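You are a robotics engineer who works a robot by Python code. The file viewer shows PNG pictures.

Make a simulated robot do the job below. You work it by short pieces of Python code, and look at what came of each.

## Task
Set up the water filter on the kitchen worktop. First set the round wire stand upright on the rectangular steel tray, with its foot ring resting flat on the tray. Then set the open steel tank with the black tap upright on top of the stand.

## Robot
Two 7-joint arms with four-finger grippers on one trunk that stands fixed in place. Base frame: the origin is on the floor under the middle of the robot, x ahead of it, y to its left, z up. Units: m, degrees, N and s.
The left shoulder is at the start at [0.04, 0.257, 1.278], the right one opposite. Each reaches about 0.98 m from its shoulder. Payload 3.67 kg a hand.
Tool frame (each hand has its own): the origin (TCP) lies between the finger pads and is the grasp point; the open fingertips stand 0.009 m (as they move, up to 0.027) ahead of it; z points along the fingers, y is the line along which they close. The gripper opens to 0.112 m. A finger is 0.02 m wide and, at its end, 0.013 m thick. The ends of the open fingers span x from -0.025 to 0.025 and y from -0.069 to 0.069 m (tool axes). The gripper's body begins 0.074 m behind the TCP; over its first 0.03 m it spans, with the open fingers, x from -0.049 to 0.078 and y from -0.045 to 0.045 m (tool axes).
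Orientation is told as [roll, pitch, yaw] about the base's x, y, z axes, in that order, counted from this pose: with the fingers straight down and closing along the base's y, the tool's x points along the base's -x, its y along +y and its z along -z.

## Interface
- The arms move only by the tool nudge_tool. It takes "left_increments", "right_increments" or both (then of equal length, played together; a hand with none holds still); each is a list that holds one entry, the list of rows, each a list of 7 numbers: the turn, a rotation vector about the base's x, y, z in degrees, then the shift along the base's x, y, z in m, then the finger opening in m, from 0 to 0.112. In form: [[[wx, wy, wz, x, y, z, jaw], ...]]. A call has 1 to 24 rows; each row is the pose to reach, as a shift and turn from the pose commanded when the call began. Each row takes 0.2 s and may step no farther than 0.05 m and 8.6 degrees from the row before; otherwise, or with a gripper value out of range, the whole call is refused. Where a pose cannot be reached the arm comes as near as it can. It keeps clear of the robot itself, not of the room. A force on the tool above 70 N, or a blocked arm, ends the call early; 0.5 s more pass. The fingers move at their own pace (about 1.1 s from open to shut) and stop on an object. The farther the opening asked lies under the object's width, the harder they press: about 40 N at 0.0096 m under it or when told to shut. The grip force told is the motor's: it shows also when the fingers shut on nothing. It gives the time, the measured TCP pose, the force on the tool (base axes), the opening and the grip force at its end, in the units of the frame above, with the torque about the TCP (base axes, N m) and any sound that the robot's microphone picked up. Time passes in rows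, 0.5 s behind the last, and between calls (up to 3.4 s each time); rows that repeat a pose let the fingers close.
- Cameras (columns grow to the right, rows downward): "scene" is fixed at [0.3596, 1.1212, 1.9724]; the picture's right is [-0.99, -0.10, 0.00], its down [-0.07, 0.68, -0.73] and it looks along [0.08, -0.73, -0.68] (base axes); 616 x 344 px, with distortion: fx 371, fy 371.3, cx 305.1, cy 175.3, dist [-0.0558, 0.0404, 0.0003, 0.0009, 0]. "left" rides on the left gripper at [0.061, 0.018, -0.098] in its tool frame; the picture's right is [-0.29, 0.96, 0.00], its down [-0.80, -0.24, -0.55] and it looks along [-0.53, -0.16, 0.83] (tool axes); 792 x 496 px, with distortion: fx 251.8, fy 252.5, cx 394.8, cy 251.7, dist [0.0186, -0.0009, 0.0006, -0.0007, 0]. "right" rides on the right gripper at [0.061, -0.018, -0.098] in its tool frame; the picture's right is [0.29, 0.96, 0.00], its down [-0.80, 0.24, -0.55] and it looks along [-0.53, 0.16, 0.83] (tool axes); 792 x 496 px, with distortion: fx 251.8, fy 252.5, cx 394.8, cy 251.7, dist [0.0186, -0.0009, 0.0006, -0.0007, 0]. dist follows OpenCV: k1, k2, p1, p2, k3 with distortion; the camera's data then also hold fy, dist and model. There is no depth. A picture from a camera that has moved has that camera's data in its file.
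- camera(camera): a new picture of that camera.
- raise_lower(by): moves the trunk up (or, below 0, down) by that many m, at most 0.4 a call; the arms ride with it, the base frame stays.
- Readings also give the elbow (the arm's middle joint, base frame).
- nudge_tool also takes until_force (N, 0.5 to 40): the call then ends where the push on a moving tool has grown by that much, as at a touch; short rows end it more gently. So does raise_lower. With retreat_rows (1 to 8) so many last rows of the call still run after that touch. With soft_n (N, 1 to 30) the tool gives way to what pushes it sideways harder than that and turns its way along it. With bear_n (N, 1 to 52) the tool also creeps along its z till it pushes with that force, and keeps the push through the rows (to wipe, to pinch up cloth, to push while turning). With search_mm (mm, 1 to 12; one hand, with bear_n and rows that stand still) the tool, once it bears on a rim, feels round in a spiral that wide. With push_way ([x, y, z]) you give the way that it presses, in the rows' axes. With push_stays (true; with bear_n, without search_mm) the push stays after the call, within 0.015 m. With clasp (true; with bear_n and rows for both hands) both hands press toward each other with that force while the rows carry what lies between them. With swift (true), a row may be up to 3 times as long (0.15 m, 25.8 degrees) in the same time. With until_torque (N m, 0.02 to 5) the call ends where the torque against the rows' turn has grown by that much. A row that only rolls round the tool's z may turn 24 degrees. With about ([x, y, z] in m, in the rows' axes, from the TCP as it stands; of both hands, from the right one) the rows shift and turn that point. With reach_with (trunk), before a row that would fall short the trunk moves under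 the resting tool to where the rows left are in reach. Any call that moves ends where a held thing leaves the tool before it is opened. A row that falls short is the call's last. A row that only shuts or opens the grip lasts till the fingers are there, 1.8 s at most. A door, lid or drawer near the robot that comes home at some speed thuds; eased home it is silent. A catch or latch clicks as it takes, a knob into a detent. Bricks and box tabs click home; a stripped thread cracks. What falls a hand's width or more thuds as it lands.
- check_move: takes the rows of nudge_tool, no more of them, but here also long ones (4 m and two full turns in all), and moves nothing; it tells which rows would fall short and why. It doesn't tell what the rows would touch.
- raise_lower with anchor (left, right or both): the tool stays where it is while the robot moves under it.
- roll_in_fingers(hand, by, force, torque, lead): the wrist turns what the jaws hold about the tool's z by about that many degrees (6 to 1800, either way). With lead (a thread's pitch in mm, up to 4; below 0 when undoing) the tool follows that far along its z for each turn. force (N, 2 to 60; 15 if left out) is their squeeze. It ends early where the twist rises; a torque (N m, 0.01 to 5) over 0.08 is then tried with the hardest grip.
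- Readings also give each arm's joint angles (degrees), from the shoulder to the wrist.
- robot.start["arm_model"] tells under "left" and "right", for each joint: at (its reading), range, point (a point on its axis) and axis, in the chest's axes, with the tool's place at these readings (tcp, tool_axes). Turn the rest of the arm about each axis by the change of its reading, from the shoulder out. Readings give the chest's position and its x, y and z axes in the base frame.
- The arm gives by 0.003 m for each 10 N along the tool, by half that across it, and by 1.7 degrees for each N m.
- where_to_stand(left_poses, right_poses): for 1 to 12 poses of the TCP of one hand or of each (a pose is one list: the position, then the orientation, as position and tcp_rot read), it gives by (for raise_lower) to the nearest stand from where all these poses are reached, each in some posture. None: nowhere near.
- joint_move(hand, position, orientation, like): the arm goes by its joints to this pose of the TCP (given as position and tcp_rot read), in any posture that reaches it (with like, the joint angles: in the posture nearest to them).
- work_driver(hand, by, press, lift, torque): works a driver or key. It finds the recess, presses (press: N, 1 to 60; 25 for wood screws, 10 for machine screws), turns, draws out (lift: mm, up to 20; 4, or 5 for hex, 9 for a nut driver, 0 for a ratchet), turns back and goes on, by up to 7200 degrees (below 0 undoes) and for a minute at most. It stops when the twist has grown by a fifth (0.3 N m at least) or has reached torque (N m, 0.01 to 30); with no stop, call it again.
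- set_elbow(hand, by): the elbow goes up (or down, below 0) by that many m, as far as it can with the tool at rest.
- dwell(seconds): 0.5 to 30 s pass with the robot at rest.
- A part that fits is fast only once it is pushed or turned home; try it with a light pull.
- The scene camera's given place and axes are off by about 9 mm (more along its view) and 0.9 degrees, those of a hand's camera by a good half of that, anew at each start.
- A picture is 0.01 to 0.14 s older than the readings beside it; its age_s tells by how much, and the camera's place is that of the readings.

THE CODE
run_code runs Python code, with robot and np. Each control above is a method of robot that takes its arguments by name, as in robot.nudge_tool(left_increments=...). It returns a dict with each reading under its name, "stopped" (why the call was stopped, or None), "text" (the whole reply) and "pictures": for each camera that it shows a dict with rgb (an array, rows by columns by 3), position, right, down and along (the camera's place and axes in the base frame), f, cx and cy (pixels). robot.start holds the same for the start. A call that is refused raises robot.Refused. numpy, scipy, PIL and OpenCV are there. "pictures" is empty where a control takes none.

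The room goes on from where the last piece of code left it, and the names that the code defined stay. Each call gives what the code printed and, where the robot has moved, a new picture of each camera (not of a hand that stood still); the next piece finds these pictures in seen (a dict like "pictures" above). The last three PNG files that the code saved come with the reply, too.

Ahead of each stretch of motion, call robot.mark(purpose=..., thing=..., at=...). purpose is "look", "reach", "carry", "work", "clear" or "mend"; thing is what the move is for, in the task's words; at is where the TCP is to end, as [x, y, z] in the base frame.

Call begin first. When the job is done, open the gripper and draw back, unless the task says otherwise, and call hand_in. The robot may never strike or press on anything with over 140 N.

Request:
begin()

```text
The code runs in /workdir/runs/start0.
time_s: 0.0
left_position: [0.4593, 0.5522, 1.3484]
left_tcp_rot: [-0.1, 0.0, -0.1]
left_force: [0.6, 0.0, -0.4]
left_ft_torque: [0.0, 0.02, 0.01]
left_width: 0.1121
left_gripper_force: 0.1
left_joint angles: [-1.8, 116.3, 20.1, 87.9, 116.9, -107.0, 7.2]
left_elbow: [0.0758, 0.5677, 1.4428]
right_position: [0.4302, 0.0118, 1.4791]
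right_tcp_rot: [-0.1, 0.0, 0.0]
right_force: [-0.8, 0.6, 0.7]
right_ft_torque: [0.02, -0.02, 0.0]
right_width: 0.1123
right_gripper_force: 0.1
right_joint angles: [132.2, 15.6, -82.1, 76.2, -51.7, 115.1, -107.5]
right_elbow: [0.2949, -0.3211, 1.5141]
trunk travel left (down, up): [-0.399, 0.115]
chest position: [0.005, 0.0031, 1.2771]
chest axes: [[1.0, 0.0004, -0.0037], [-0.0004, 1.0, -0.0021], [0.0037, 0.0021, 1.0]]
at 0 s; pictures: scene, right, left
```

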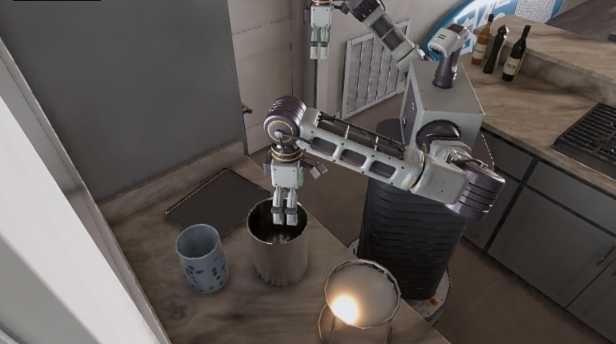

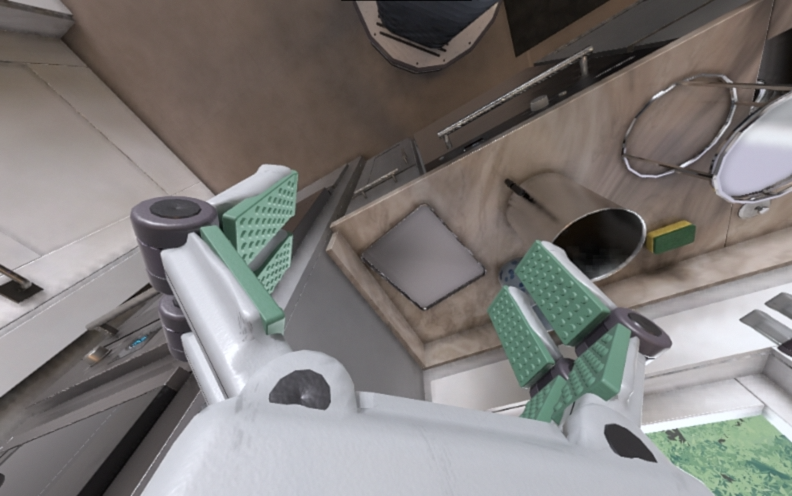

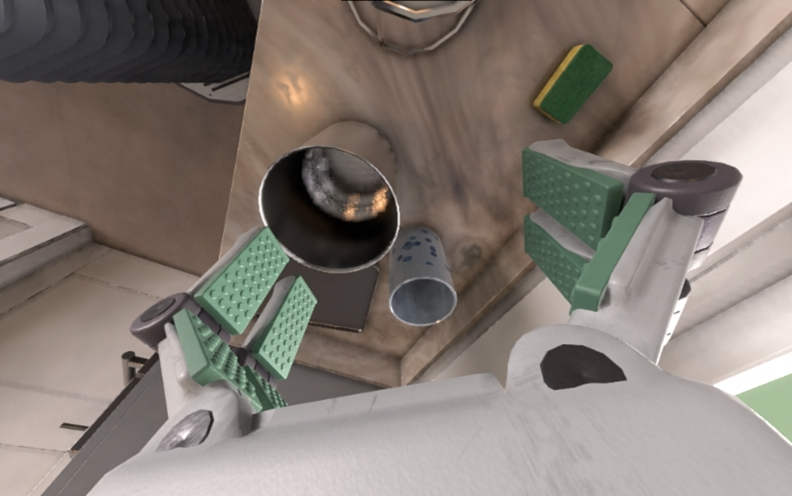

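```python
import numpy as np, cv2
from PIL import Image
S=robot.start
print(S.keys())
for k,p in S['pictures'].items():
    print(k,{a:(b if a!='rgb' else b.shape) for a,b in p.items()})
print(S['arm_model'])
def save(p,name,box=None,s=3):
    im=p['rgb']
    if box: im=im[box[1]:box[3],box[0]:box[2]]
    im=cv2.resize(np.ascontiguousarray(im),None,fx=s,fy=s,interpolation=cv2.INTER_CUBIC)
    Image.fromarray(im).save(name)
P0=S['pictures']
save(P0['scene'],'a.png',(130,130,450,344),5)
save(P0['right'],'b.png',(330,40,792,350),3)
save(P0['left'],'c.png',(200,0,640,360),3)
```

```text
dict_keys(['stopped', 'text', 'time_s', 'left_position', 'left_tcp_rot', 'left_force', 'left_ft_torque', 'left_width', 'left_gripper_force', 'left_joint angles', 'left_elbow', 'right_position', 'right_tcp_rot', 'right_force', 'right_ft_torque', 'right_width', 'right_gripper_force', 'right_joint angles', 'right_elbow', 'trunk travel left (down, up)', 'chest position', 'chest axes', 'pictures', 'arm_model'])
scene {'position': array([0.3596, 1.1212, 1.9724]), 'right': array([-0.9947, -0.1029,  0.    ]), 'down': array([-0.0701,  0.6782, -0.7316]), 'along': array([ 0.0752, -0.7277, -0.6818]), 'f': 371.0, 'cx': 305.1, 'cy': 175.3, 'fy': 371.3, 'dist': array([-0.0558,  0.0404,  0.0003,  0.0009,  0.    ]), 'model': 'radial', 'age_s': 0.062, 'rgb': (344, 616, 3)}
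right {'position': array([ 0.3678, -0.0076,  1.5785]), 'right': array([-0.288 ,  0.9577, -0.0014]), 'down': array([0.7977, 0.2408, 0.5529]), 'along': array([ 0.5298,  0.1582, -0.8332]), 'f': 251.8, 'cx': 394.8, 'cy': 251.7, 'fy': 252.5, 'dist': array([ 0.0186, -0.0009,  0.0006, -0.0007,  0.    ]), 'model': 'radial', 'age_s': 0.047, 'rgb': (496, 792, 3)}
left {'position': array([0.3978, 0.5692, 1.4461]), 'right': array([ 0.288 ,  0.9577, -0.0032]), 'down': array([ 0.7976, -0.238 ,  0.5542]), 'along': array([ 0.53  , -0.1622, -0.8324]), 'f': 251.8, 'cx': 394.8, 'cy': 251.7, 'fy': 252.5, 'dist': array([ 0.0186, -0.0009,  0.0006, -0.0007,  0.    ]), 'model': 'radial', 'age_s': 0.028, 'rgb': (496, 792, 3)}
{'left': {'at': [-1.8, 116.31, 20.1, 87.87, 116.86, -106.97, 7.15], 'range': [[-66.0, 170.0], [-23.0, 147.0], [-147.0, 147.0], [2.0, 144.0], [-164.0, 164.0], [-115.0, 115.0], [-172.0, 172.0]], 'point': [[0.0353, 0.1783, 0.0014], [0.0353, 0.2538, 0.0016], [0.0365, 0.3482, 0.0485], [0.0702, 0.5636, 0.1671], [0.1905, 0.5774, 0.2192], [0.4478, 0.5449, 0.3002], [0.4482, 0.5451, 0.2452]], 'axis': [[0.0, -1.0, -0.0021], [0.9996, 0.0001, -0.0276], [-0.0122, -0.8955, -0.445], [0.3203, 0.4181, -0.8501], [-0.9471, 0.1196, -0.298], [-0.1242, -0.9922, -0.0033], [-0.0067, -0.0025, 1.0]], 'slides': [False, False, False, False, False, False, False], 'tcp': [0.4493, 0.5455, 0.0787], 'tool_axes': [[-1.0, -0.0002, -0.0067], [-0.0002, 1.0, 0.0025], [0.0067, 0.0025, -1.0]]}, 'right': {'at': [132.25, 15.59, -82.06, 76.25, -51.73, 115.12, -107.48], 'range': [[-66.0, 170.0], [-23.0, 147.0], [-147.0, 147.0], [2.0, 144.0], [-164.0, 164.0], [-115.0, 115.0], [-172.0, 172.0]], 'point': [[0.0353, -0.1838, 0.0007], [0.0353, -0.2593, 0.0005], [0.1102, -0.2878, 0.069], [0.2884, -0.3234, 0.238], [0.3443, -0.229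, 0.3112], [0.4175, 0.0051, 0.428], [0.4178, 0.0053, 0.373]], 'axis': [[0.0, -1.0, -0.0021], [0.675, 0.0016, -0.7378], [0.7106, -0.2702, 0.6496], [-0.696, -0.1345, 0.7054], [0.2692, 0.8618, 0.4299], [-0.9537, 0.3007, -0.0055], [0.0071, 0.0041, -1.0]], 'slides': [False, False, False, False, False, False, False], 'tcp': [0.419, 0.006, 0.2065], 'tool_axes': [[-1.0, 0.0003, -0.0071], [0.0002, 1.0, 0.0041], [0.0071, 0.0041, -1.0]]}}
at 0 s; pictures: a.png, b.png, c.png
```

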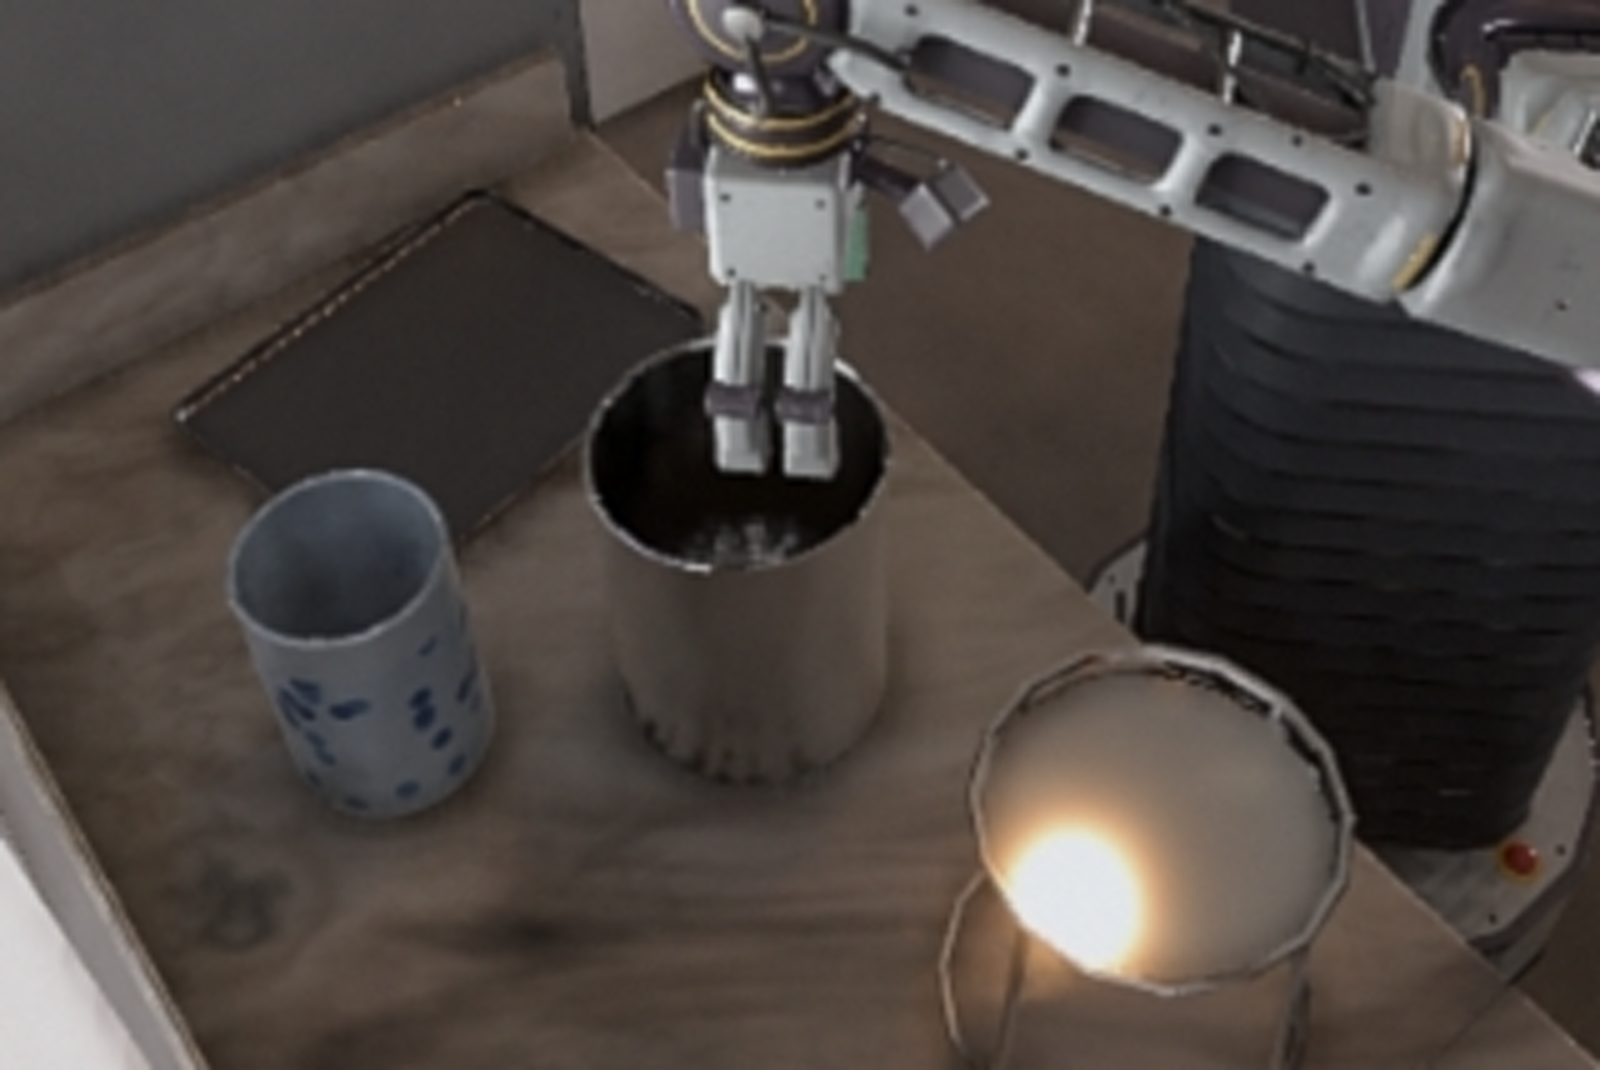

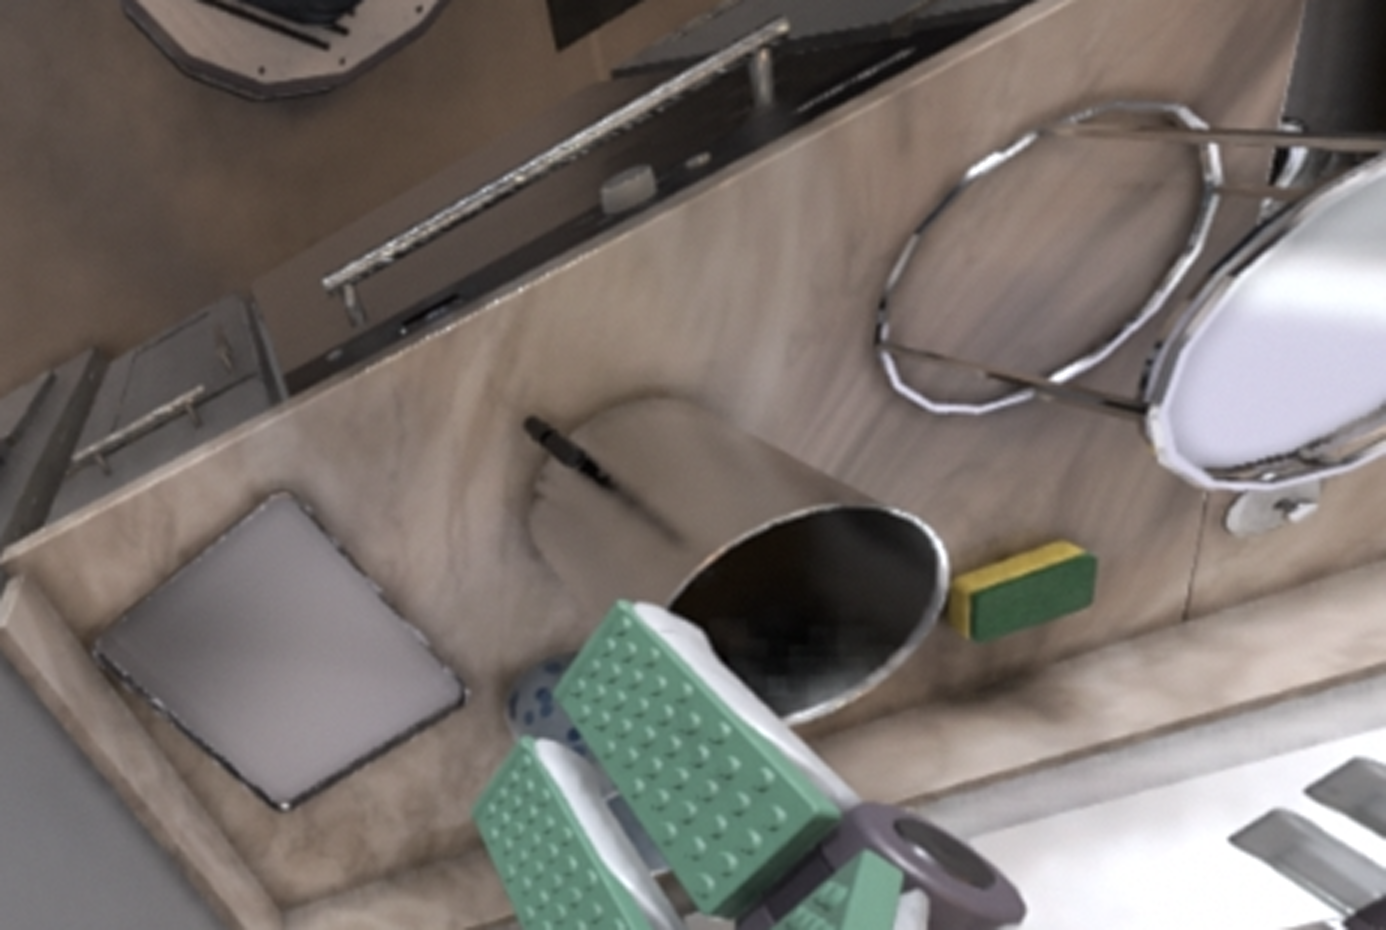

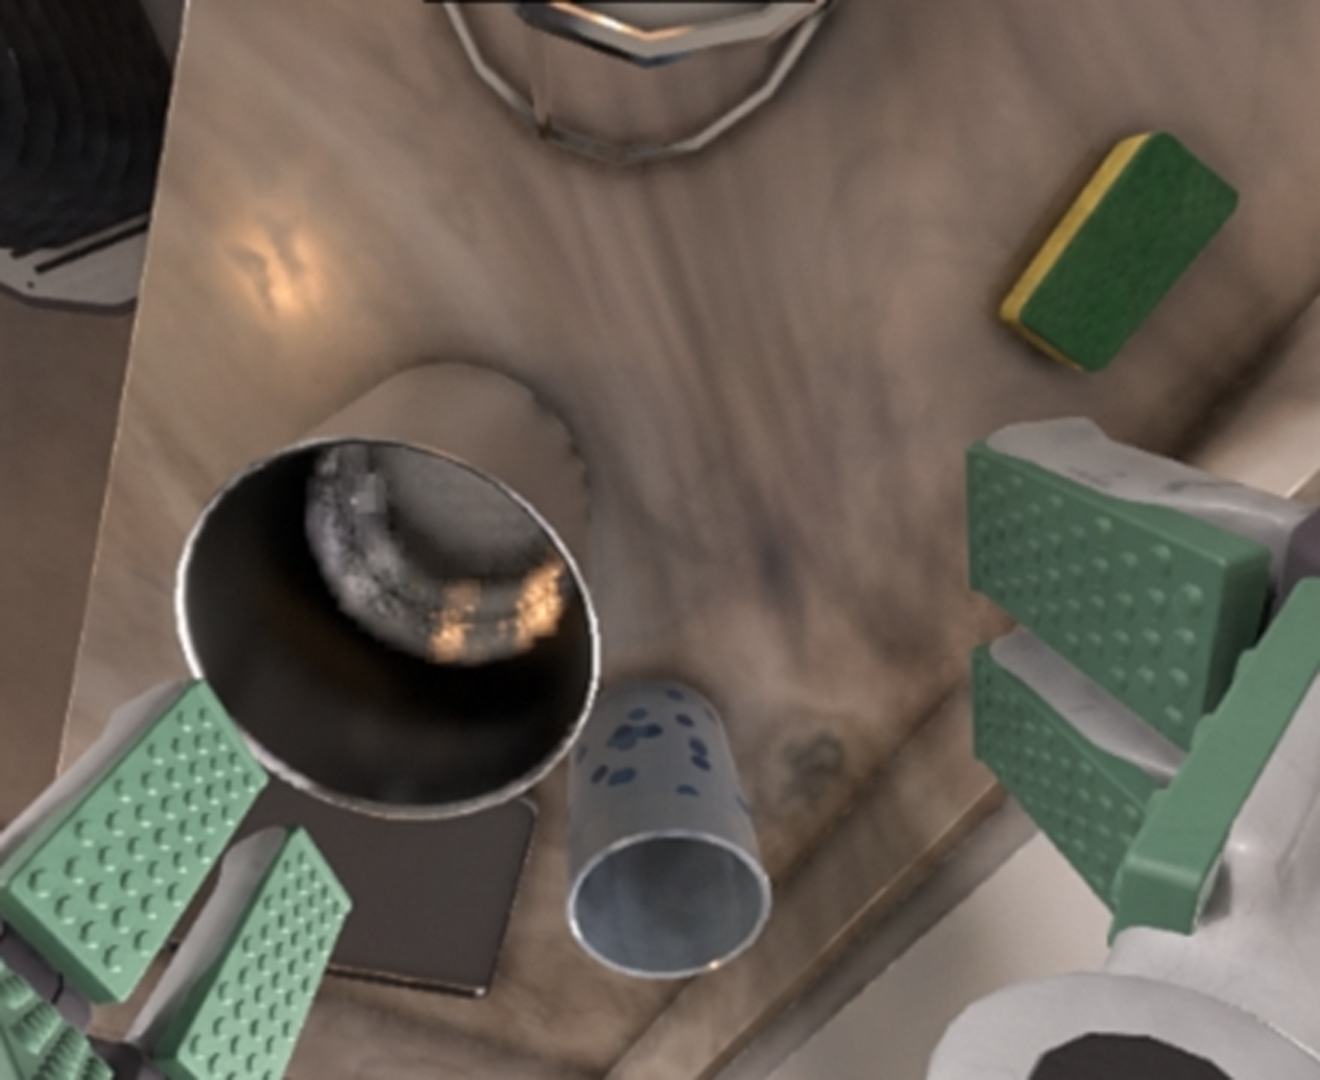

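```python
def ray(p,u,v):
    K=np.array([[p['f'],0,p['cx']],[0,p.get('fy',p['f']),p['cy']],[0,0,1]])
    xy=cv2.undistortPoints(np.array([[[u,v]]],float),K,np.array(p['dist'],float))[0,0]
    d=xy[0]*np.array(p['right'])+xy[1]*np.array(p['down'])+np.array(p['along'])
    return np.array(p['position'],float),d/np.linalg.norm(d)
def proj(p,X):
    X=np.atleast_2d(X).astype(float)
    R=np.array([p['right'],p['down'],p['along']])
    c=(X-p['position'])@R.T
    K=np.array([[p['f'],0,p['cx']],[0,p.get('fy',p['f']),p['cy']],[0,0,1]])
    return cv2.projectPoints(c,np.zeros(3),np.zeros(3),K,np.array(p['dist'],float))[0][:,0]
def tri(*rs):
    A=np.zeros((3,3));b=np.zeros(3)
    for o,d in rs:
        M=np.eye(3)-np.outer(d,d);A+=M;b+=M@o
    X=np.linalg.solve(A,b)
    return X,[round(float(np.linalg.norm(np.cross(X-o,d))),4) for o,d in rs]
def onz(p,u,v,z):
    o,d=ray(p,u,v);return o+d*(z-o[2])/d[2]
def zs(u,v):return (130+(u+.5)/5-.5,130+(v+.5)/5-.5)
def zr(u,v):return (330+(u+.5)/3-.5,40+(v+.5)/3-.5)
def zl(u,v):return (200+(u+.5)/3-.5,(v+.5)/3-.5)
sc,rc,lc=P0['scene'],P0['right'],P0['left']
np.set_printoptions(precision=4,suppress=True)
print(tri(ray(sc,*zs(478,192)),ray(rc,*zr(92,652))))
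print(tri(ray(sc,*zs(172,415)),ray(rc,*zr(283,808)),ray(lc,*zl(485,995))))
print(tri(ray(rc,*zr(468,697)),ray(lc,*zl(537,800))))
print('sponge',tri(ray(rc,*zr(975,640)),ray(lc,*zl(1095,372))),tri(ray(rc,*zr(1095,598)),ray(lc,*zl(1238,200))))
for z in (0.88,0.9,0.92):
    print(z,[onz(rc,*zr(*q),z) for q in [(280,492),(92,652),(283,808),(468,697)]])
save(rc,'a.png',(600,50,792,240),7)
save(sc,'b.png',(300,244,420,344),10)
save(lc,'c.png',(330,0,500,70),8)
```

```text
(array([0.8101, 0.0178, 0.9512]), [0.0043, 0.0043])
(array([0.9717, 0.2834, 0.943 ]), [0.0048, 0.0031, 0.0067])
(array([0.7616, 0.4167, 0.9338]), [0.0055, 0.0055])
sponge (array([0.542 , 0.8294, 0.9621]), [0.004, 0.004]) (array([0.4762, 0.8884, 0.9665]), [0.0009, 0.0009])
0.88 [array([0.6252, 0.1559, 0.88  ]), array([0.866 , 0.0198, 0.88  ]), array([1.0358, 0.3117, 0.88  ]), array([0.8014, 0.4547, 0.88  ])]
0.9 [array([0.6178, 0.1512, 0.9   ]), array([0.8518, 0.019 , 0.9   ]), array([1.0167, 0.3026, 0.9   ]), array([0.789 , 0.4415, 0.9   ])]
0.92 [array([0.6105, 0.1465, 0.92  ]), array([0.8375, 0.0183, 0.92  ]), array([0.9976, 0.2935, 0.92  ]), array([0.7765, 0.4282, 0.92  ])]
at 0 s; pictures: a.png, b.png, c.png
```

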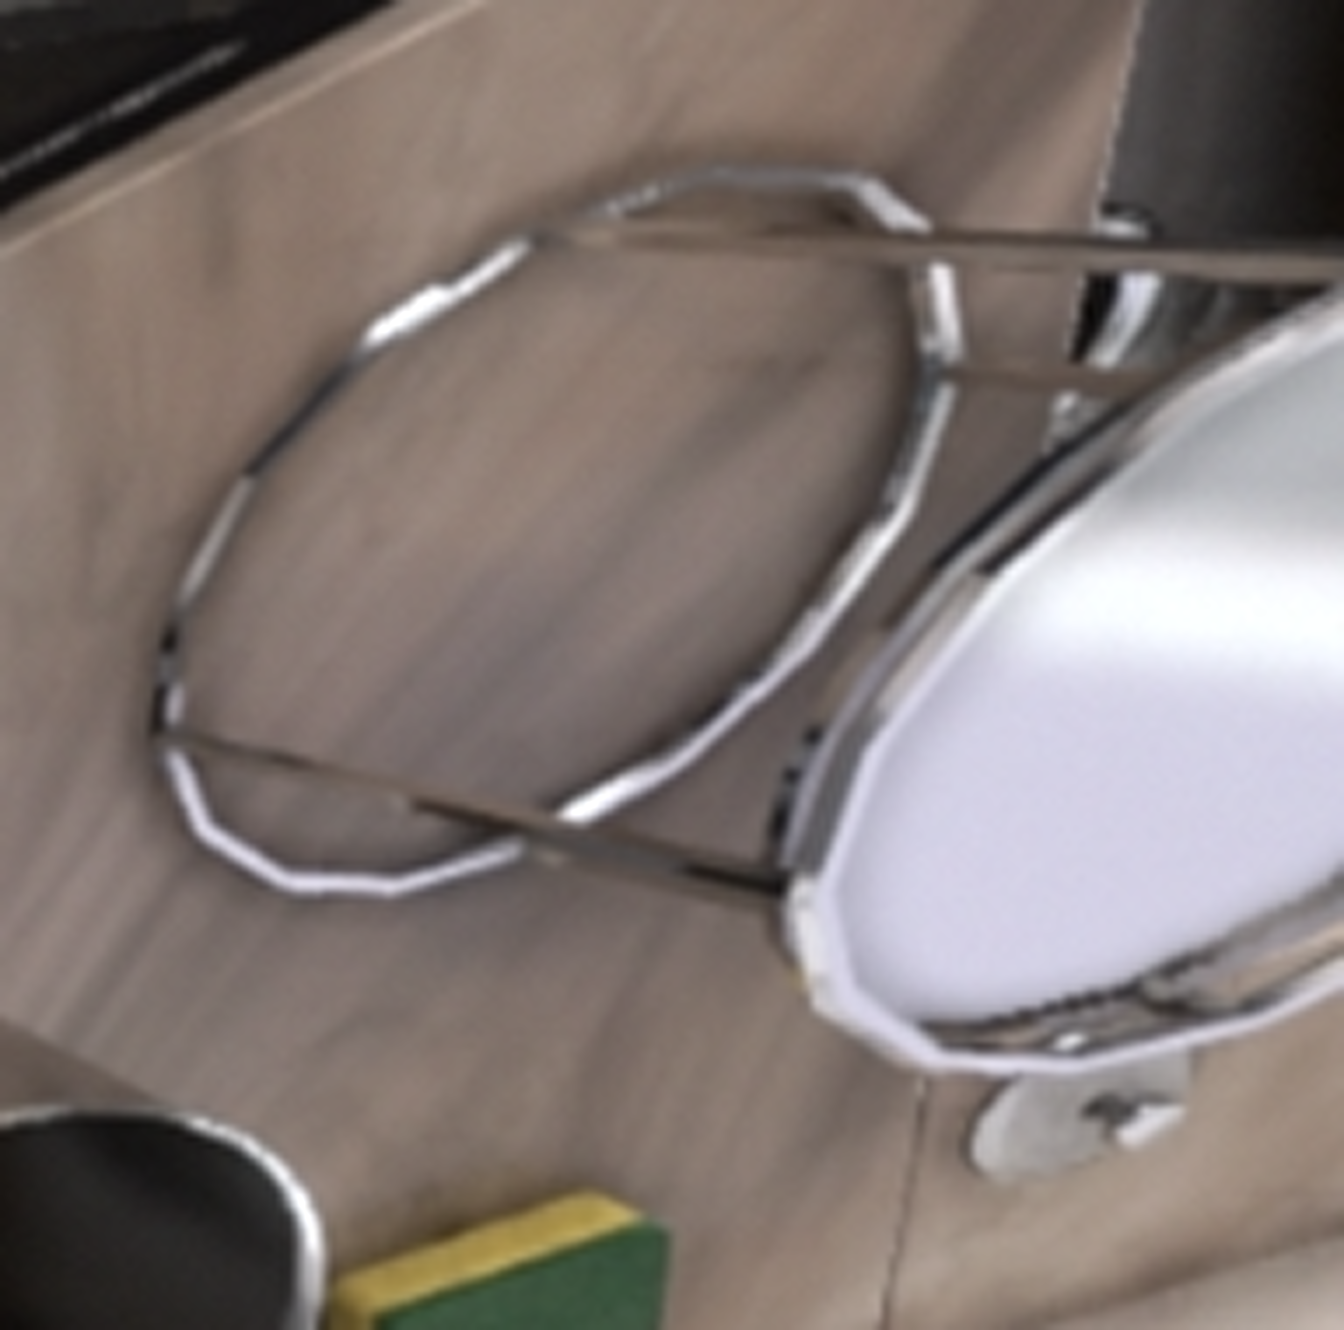

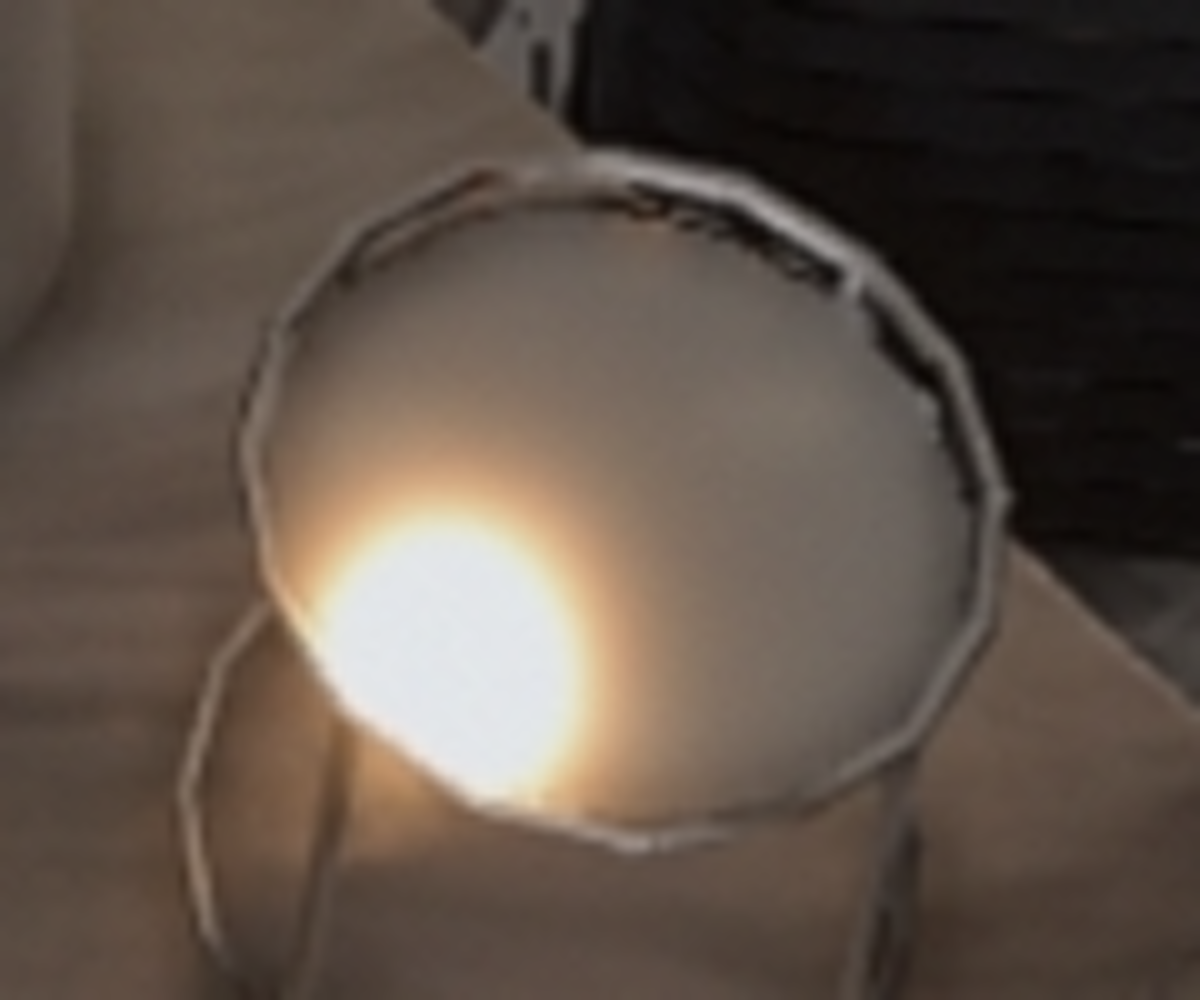

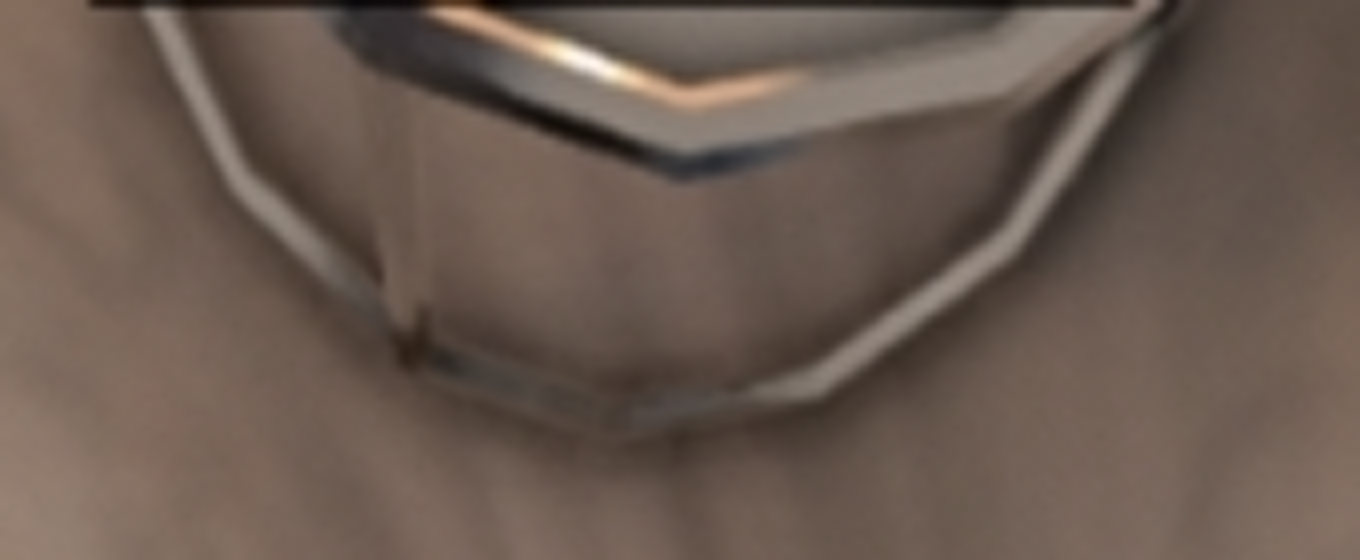

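```python
from scipy.optimize import least_squares
from scipy.spatial.transform import Rotation as Rot
def Z(box,s): return lambda u,v:(box[0]+(u+.5)/s-.5,box[1]+(v+.5)/s-.5)
za=Z((600,50),7);zb=Z((300,244),10);zc=Z((330,0),8)
obs={
'top':[('s',[zb(*q) for q in [(610,165),(740,185),(860,258),(950,360),(998,495),(985,620),(915,740),(800,805),(640,840),(480,805),(350,712),(270,590),(250,450),(278,335),(358,245),(478,182)]]),
       ('r',[za(*q) for q in [(810,890),(830,990),(930,1055),(1080,1062),(1260,1015),(870,735),(990,575),(1180,400)]]),
       ('l',[zc(*q) for q in [(685,130),(1010,60),(390,25)]])],
'foot':[('r',[za(*q) for q in [(165,735),(205,830),(285,882),(390,886),(540,845),(680,760),(810,640),(900,510),(940,370),(925,240),(865,188),(715,175),(545,238),(370,340),(248,475),(180,615)]]),
        ('l',[zc(*q) for q in [(240,185),(410,345),(615,420),(820,385),(1010,245),(1140,50),(160,20)]]),
        ('s',[zb(*q) for q in [(220,675),(188,800),(210,945)]])],
'tank':[('s',[zs(*q) for q in [(588,460),(610,392),(660,355),(700,343),(860,375),(888,440),(865,510),(800,558),(700,568),(630,540),(598,500)]]),
        ('r',[zr(*q) for q in [(675,600),(730,545),(800,512),(860,504),(915,520),(945,570),(925,630),(870,685),(800,718)]]),
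        ('l',[zl(*q) for q in [(182,600),(205,520),(270,460),(350,438),(440,455),(520,505),(575,575),(597,650),(580,730),(520,790),(420,814),(330,800),(260,758),(200,680)]])],
'cup':[('s',[zs(*q) for q in [(232,580),(260,515),(350,472),(420,495),(448,555),(410,620),(320,643),(255,625)]]),
       ('l',[zl(*q) for q in [(570,905),(600,855),(670,833),(740,850),(770,895),(740,950),(670,974),(600,955)]])]}
pts=[[('s',zs(478,192)),('r',zr(92,652))],[('s',zs(172,415)),('r',zr(283,808)),('l',zl(485,995))],[('r',zr(468,697)),('l',zl(537,800))],
     [('r',za(165,735)),('l',zc(410,345))],[('r',zr(1095,598)),('l',zl(1238,200))],[('r',za(830,990)),('l',zc(685,130)),('s',zb(250,450))]]
cams={'s':sc,'r':rc,'l':lc}
def adj(p,e):
    q=dict(p);R=Rot.from_rotvec(e[3:]).as_matrix()
    q['position']=p['position']+e[:3]
    for k in('right','down','along'):q[k]=R@p[k]
    return q
init={'top':[.25,.68,1.2,.1],'foot':[.25,.68,.94,.11],'tank':[.5,.5,1.2,.08],'cup':[.72,.55,1.1,.06]}
names=list(init)
def circ_res(p,uvs,c):
    t=np.linspace(0,2*np.pi,721)
    pr=proj(p,np.c_[c[0]+c[3]*np.cos(t),c[1]+c[3]*np.sin(t),np.full_like(t,c[2])])
    out=[]
    for uv in uvs:
        i=np.argmin(((pr[:-1]-uv)**2).sum(1));d=pr[i+1]-pr[i];d/=np.linalg.norm(d)
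        w=np.array(uv)-pr[i];out.append(d[0]*w[1]-d[1]*w[0])
    return out
def res(x):
    C={k:adj(cams[k],x[6*i:6*i+6]) for i,k in enumerate('srl')}
    r=[]
    for i,k in enumerate('srl'):
        f=1 if k=='s' else .55
        r+=list(x[6*i:6*i+3]/(.0055*f))+list(x[6*i+3:6*i+6]/(np.radians(.52)*f))
    for j,n in enumerate(names):
        c=x[18+4*j:22+4*j]
        for k,uvs in obs[n]: r+=list(np.array(circ_res(C[k],uvs,c))/.6)
    for j,o in enumerate(pts):
        X=x[34+3*j:37+3*j]
        for k,uv in o:r+=list((proj(C[k],X)[0]-uv)/.9)
    return np.array(r)
x0=np.r_[np.zeros(18),np.concatenate([init[n] for n in names]),np.concatenate([tri(*[ray(cams[k],*uv) for k,uv in o])[0] for o in pts])]
f=least_squares(res,x0,loss='soft_l1',x_scale=.01)
x=f.x;print(f.cost,len(f.fun));print(x[:18].reshape(3,6))
for j,n in enumerate(names):print(n,x[18+4*j:22+4*j])
print(x[34:].reshape(-1,3)); print(f.fun[-28:])
C={k:adj(cams[k],x[6*i:6*i+6]) for i,k in enumerate('srl')}
cov=np.linalg.inv(f.jac.T@f.jac);print(np.sqrt(np.diag(cov))[18:34].reshape(4,4))
```

```text
45.030573495160134 149
[[-0.0037  0.0015 -0.0002  0.004   0.0008  0.0107]
 [-0.0004  0.0007  0.0012 -0.0078  0.0061  0.0004]
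 [ 0.0015 -0.0013 -0.0011 -0.0004 -0.0012 -0.0041]]
top [0.2681 0.6327 1.1239 0.094 ]
foot [0.2685 0.6325 0.9277 0.1049]
tank [0.5137 0.4458 1.1511 0.0868]
cup [0.7357 0.5183 1.1091 0.0608]
[[0.8223 0.0137 0.9312]
 [0.9804 0.2818 0.9304]
 [0.7603 0.4132 0.93  ]
 [0.3441 0.5602 0.9278]
 [0.4786 0.8893 0.9608]
 [0.356  0.6009 1.121 ]]
[ -0.5366  -0.386    0.1884  -0.4411   0.5111  -0.1955  -0.3354   0.3772
   0.5028  -0.1938   0.104   -0.7992   0.1636   0.5408   0.0566  -0.1166
   0.0225   0.0781  -0.3355   2.6883  -0.1685  -0.6012  -0.6135   0.1505
   0.5845  -0.1161   3.5717 -12.349 ]
[[0.0031 0.003  0.0041 0.0007]
 [0.0036 0.0036 0.006  0.0009]
 [0.003  0.0028 0.0038 0.0006]
 [0.0041 0.0034 0.0046 0.0006]]
at 0 s; pictures: none, as the robot has not moved
```

```python
pts[-1][2]=('s',zb(278,335))
f=least_squares(res,x,loss='soft_l1',x_scale=.01)
x=f.x;print(f.cost,len(f.fun));print(x[:18].reshape(3,6))
G={n:x[18+4*j:22+4*j] for j,n in enumerate(names)};print(G)
print(x[34:].reshape(-1,3)); print(f.fun[-28:])
C={k:adj(cams[k],x[6*i:6*i+6]) for i,k in enumerate('srl')}
def pol(X,c):d=X[:2]-c[:2];return round(np.degrees(np.arctan2(d[1],d[0])),1),round(np.hypot(*d),4)
for n in('top','foot'):
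    for k,uvs in obs[n]:
        print(n,k,[tuple(map(float,pol(onz(C[k],*uv,G[n][2]),G[n]))) for uv in uvs])
tr=np.array([onz(C['r'],*zr(*q),.932) for q in [(280,490),(90,652),(283,811),(471,697)]]);print(tr,tr.mean(0),np.linalg.norm(tr-np.roll(tr,1,0),axis=1))
for z in(.95,.97,.99):print('tap',z,[pol(onz(C['r'],*zr(*q),z),G['tank']) for q in [(530,422),(600,477)]])
print('counter edge',[onz(C['r'],*zr(*q),.925) for q in [(10,560),(500,300),(1050,10)]])
print('backs',[onz(C['r'],*zr(*q),.925) for q in [(30,570),(285,910),(1185,620)]])
save(sc,'a.png',None,2.5)
save(rc,'b.png',(480,150,600,250),10)
```

```text
30.6795500024457 149
[[-0.0035  0.0016 -0.0003  0.0039  0.0009  0.0106]
 [-0.0004  0.0007  0.0012 -0.0075  0.0062  0.0003]
 [ 0.0014 -0.0013 -0.0011 -0.0004 -0.0013 -0.0038]]
{'top': array([0.2682, 0.6328, 1.1241, 0.094 ]), 'foot': array([0.2685, 0.6325, 0.9283, 0.1048]), 'tank': array([0.5137, 0.4459, 1.1513, 0.0868]), 'cup': array([0.7357, 0.5184, 1.1092, 0.0608])}
[[0.8221 0.0139 0.9314]
 [0.9803 0.282  0.9307]
 [0.7602 0.4133 0.9302]
 [0.3441 0.5601 0.9283]
 [0.4784 0.8889 0.9614]
 [0.356  0.6002 1.1225]]
[-0.529  -0.3811  0.1861 -0.4353  0.4919 -0.1913 -0.3267  0.3898  0.4777
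 -0.2065  0.1038 -0.8003  0.1637  0.5412  0.0483 -0.0995  0.0192  0.0666
 -0.3336  2.6075 -0.1676 -0.5974 -0.1962  0.2944  0.0741 -0.0713  0.5153
 -0.1593]
top s [(-87.7, 0.093), (-109.0, 0.0956), (-131.2, 0.0944), (-153.1, 0.0944), (-176.8, 0.0942), (161.8, 0.0933), (138.5, 0.0935), (117.5, 0.0915), (92.9, 0.0939), (69.9, 0.0952), (47.2, 0.095), (25.2, 0.0949), (1.7, 0.0937), (-19.2, 0.0942), (-40.9, 0.0923), (-65.0, 0.0922)]
top r [(-42.7, 0.0941), (-21.7, 0.0941), (3.6, 0.0939), (27.4, 0.0951), (49.4, 0.096), (-66.5, 0.0933), (-87.7, 0.0939), (-109.9, 0.0961)]
top l [(-20.4, 0.094), (2.7, 0.0936), (-42.0, 0.094)]
foot r [(-43.6, 0.1046), (-19.2, 0.1039), (3.8, 0.1053), (24.3, 0.1052), (49.2, 0.1068), (71.3, 0.1062), (93.9, 0.106), (114.7, 0.1054), (137.7, 0.1033), (162.0, 0.1052), (178.1, 0.105), (-157.0, 0.104), (-133.7, 0.1021), (-109.4, 0.1077), (-87.9, 0.1079), (-65.8, 0.1058)]
foot l [(-65.2, 0.1056), (-43.8, 0.1046), (-20.5, 0.105), (2.0, 0.1052), (24.2, 0.1048), (42.7, 0.1034), (-79.2, 0.1035)]
foot s [(-19.3, 0.1037), (2.9, 0.104), (26.4, 0.105)]
[[0.5993 0.1387 0.932 ]
 [0.8239 0.0118 0.932 ]
 [0.9818 0.2837 0.932 ]
 [0.7609 0.4165 0.932 ]] [0.7915 0.2127 0.932 ] [0.3214 0.258  0.3144 0.2577]
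tap 0.95 [(np.float64(-105.8), np.float64(0.1378)), (np.float64(-103.9), np.float64(0.0513))]
tap 0.97 [(np.float64(-106.0), np.float64(0.1485)), (np.float64(-104.8), np.float64(0.0648))]
tap 0.99 [(np.float64(-106.2), np.float64(0.1592)), (np.float64(-105.4), np.float64(0.0783))]
counter edge [array([ 0.7458, -0.0856,  0.925 ]), array([0.4008, 0.2523, 0.925 ]), array([0.1446, 0.5074, 0.925 ])]
backs [array([ 0.751 , -0.0651,  0.925 ]), array([1.1625, 0.3542, 0.925 ]), array([0.4733, 1.0386, 0.925 ])]
at 0 s; pictures: a.png, b.png
```

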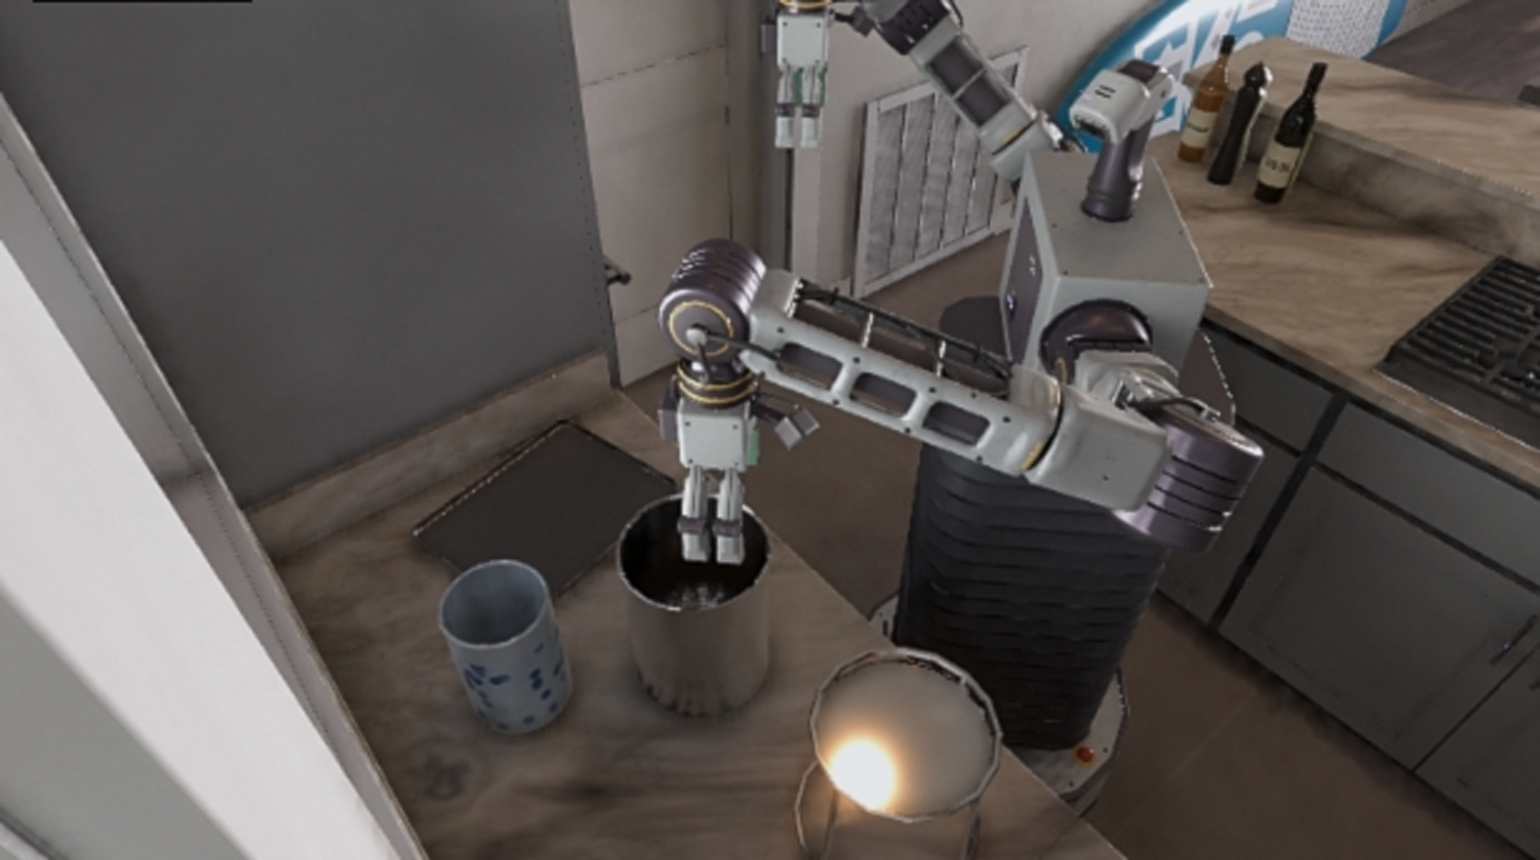

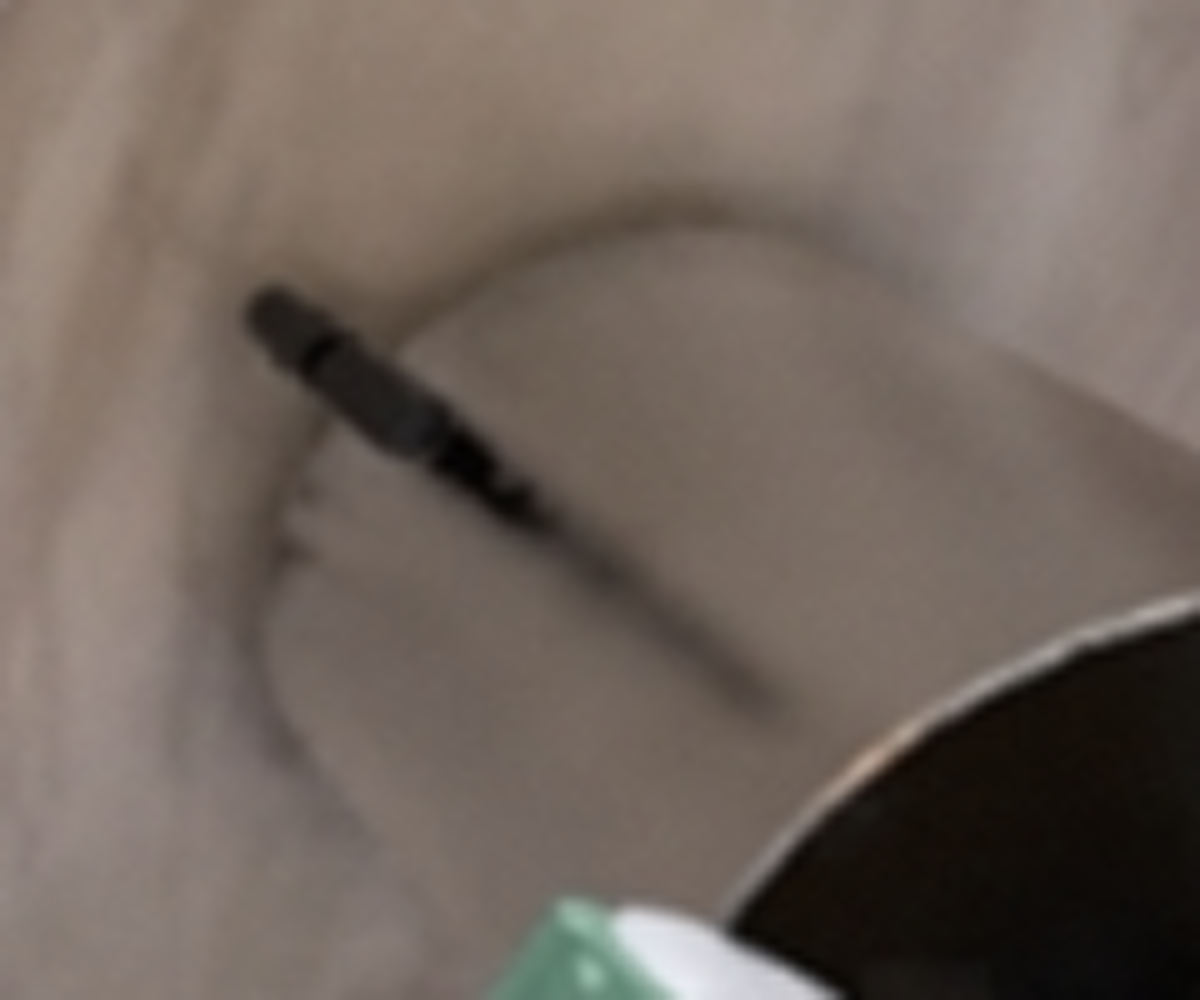

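```python
R0=np.diag([-1.,1,-1])
def Rof(rpy):return Rot.from_euler('xyz',rpy,degrees=True).as_matrix()@R0
def rpy(R):return Rot.from_matrix(R@R0.T).as_euler('xyz',degrees=True)
def Rside(psi,up=1):
    z=np.array([np.cos(np.radians(psi)),np.sin(np.radians(psi)),0]);y=np.array([0,0,up*1.]);return np.c_[np.cross(y,z),y,z]
cmd={h:[np.array(S[h+'_position']),Rof(S[h+'_tcp_rot'])] for h in('left','right')}
def rows(h,poses):
    p0,Ra=cmd[h]
    return [[*map(float,Rot.from_matrix(R@Ra.T).as_rotvec(degrees=True)),*map(float,np.array(p)-p0),float(j)] for p,R,j in poses]
def u(psi):return np.array([np.cos(np.radians(psi)),np.sin(np.radians(psi)),0])
AM=S['arm_model']
def fk(h,q,chest=np.array(S['chest position']),CA=np.array(S['chest axes']).T):
    m=AM[h];R=np.eye(3);t=np.zeros(3);P=[]
    for i in range(7):
        p=np.array(m['point'][i]);a=np.array(m['axis'][i]);P.append(R@p+t)
        Ri=Rot.from_rotvec(a/np.linalg.norm(a)*np.radians(q[i]-m['at'][i])).as_matrix()
        t=t+R@(p-Ri@p);R=R@Ri
    return CA@(R@np.array(m['tcp'])+t)+chest,CA@R@np.array(m['tool_axes']).T,np.array(P)@CA.T+chest
def ik(h,p,R,q0,**k):
    rg=np.array(AM[h]['range']);q0=np.clip(q0,rg[:,0]+.1,rg[:,1]-.1)
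    def r(q):
        a,B,_=fk(h,q,**k);return np.r_[(a-p)*1000,Rot.from_matrix(B@R.T).as_rotvec(degrees=True)*3,(q-q0)*.02,(q-rg.mean(1))*.004]
    s=least_squares(r,q0,bounds=(rg[:,0],rg[:,1]));return s.x,np.linalg.norm(s.fun[:6])
for up in(1,-1):
    way=[((.272,.51,1.118),91.5),((.268,.633,1.118),91.5),((.268,.62,1.17),91.5),((.275,.446,1.2),91),((.345,.275,1.2),85),((.514,.19,1.2),70),((.79,.213,1.17),45),((.79,.213,1.12),45),((.69,.113,1.12),45)]
    poses=[(np.array(c)-.085*u(ps),Rside(ps,up),.06) for c,ps in way]
    print(up,robot.check_move(right_increments=[rows('right',poses)])['text'])
    q=np.array(S['right_joint angles'])
    for p,R,_ in poses:
        q,e=ik('right',p,R,q);P=fk('right',q)[2];print(q.round(0),round(e,1),P[3],P[5])
```

```text
1 right hand would fall short: row 2, 3 (row 2: the arm would meet the robot's body; short by 0.028 m and 0.0 degrees; another posture of the arm reaches the last pose; with reach_with the robot looks for a place from which the rows are in reach)
[  33.   -8.  -75.   98. -133.   23. -104.] 0.1 [ 0.2345 -0.175   0.9946] [0.2802 0.2036 1.118 ]
[  55.  -23.  -89.   75. -164.    7.  -52.] 15.6 [ 0.2939 -0.089   1.0981] [0.2781 0.3111 1.1171]
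[  62.  -23.  -88.   79. -164.   11.  -45.] 5.4 [ 0.3154 -0.089   1.1333] [0.2781 0.3084 1.1698]
[  62.    4.  -84.  113. -161.   20.  -45.] 0.0 [ 0.3545 -0.2456  1.1174] [0.2804 0.1395 1.2001]
[  63.   34.  -81.  132. -155.   13.  -46.] 0.0 [ 0.3186 -0.4273  1.1442] [ 0.3183 -0.0303  1.2001]
[  63.   44.  -75.  125. -152.   10.  -47.] 0.0 [ 0.2883 -0.4782  1.1605] [ 0.4092 -0.098   1.2001]
[  54.   13.  -57.   85. -164.   18.  -56.] 0.0 [ 0.3308 -0.3115  1.0853] [ 0.5733 -0.0038  1.1701]
[  47.   11.  -55.   82. -164.   14.  -63.] 0.0 [ 0.3106 -0.2995  1.0552] [ 0.5733 -0.0038  1.1201]
[  32.   29.  -48.  110. -164.   20.  -63.] 0.0 [ 0.2297 -0.4062  1.0207] [ 0.4733 -0.1038  1.1201]
-1 right hand would fall short: row 2, 3, 5, 6, 7, 8, 9 (row 2: the arm would meet the robot's body; short by 0.035 m and 0.0 degrees; another posture of the arm reaches the last pose; with reach_with the robot looks for a place from which the rows are in reach)
[ 55.  -5. -89.  98.   7. -12. -41.] 0.0 [ 0.3265 -0.1929  1.0814] [0.2801 0.2036 1.1179]
[ 56. -23. -90.  75.   6.  -7. -41.] 15.5 [ 0.2974 -0.089   1.1032] [0.2773 0.3111 1.1166]
[ 65. -23. -90.  79.   4. -10. -28.] 5.0 [ 0.3227 -0.089   1.148 ] [0.2773 0.3087 1.1693]
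[ 69.   4. -88. 113.   7. -18. -27.] 0.0 [ 0.3705 -0.2483  1.1533] [0.2804 0.1395 1.1999]
[ 70.  35. -86. 132.   8. -12. -26.] 0.0 [ 0.3289 -0.4301  1.1729] [ 0.3183 -0.0303  1.1999]
[ 69.  45. -81. 125.   8.  -9. -24.] 0.0 [ 0.2949 -0.4819  1.1842] [ 0.4092 -0.098   1.1999]
[ 64.  18. -72.  85.  -3. -17. -23.] 0.0 [ 0.3537 -0.3375  1.1374] [ 0.5733 -0.0038  1.1699]
[ 57.  16. -68.  82. -10. -14. -24.] 0.0 [ 0.3363 -0.3264  1.0989] [ 0.5733 -0.0038  1.1199]
[ 47.  37. -65. 110. -11. -19. -23.] 0.0 [ 0.2673 -0.4459  1.0856] [ 0.4733 -0.1038  1.1199]
at 0 s; pictures: scene
```

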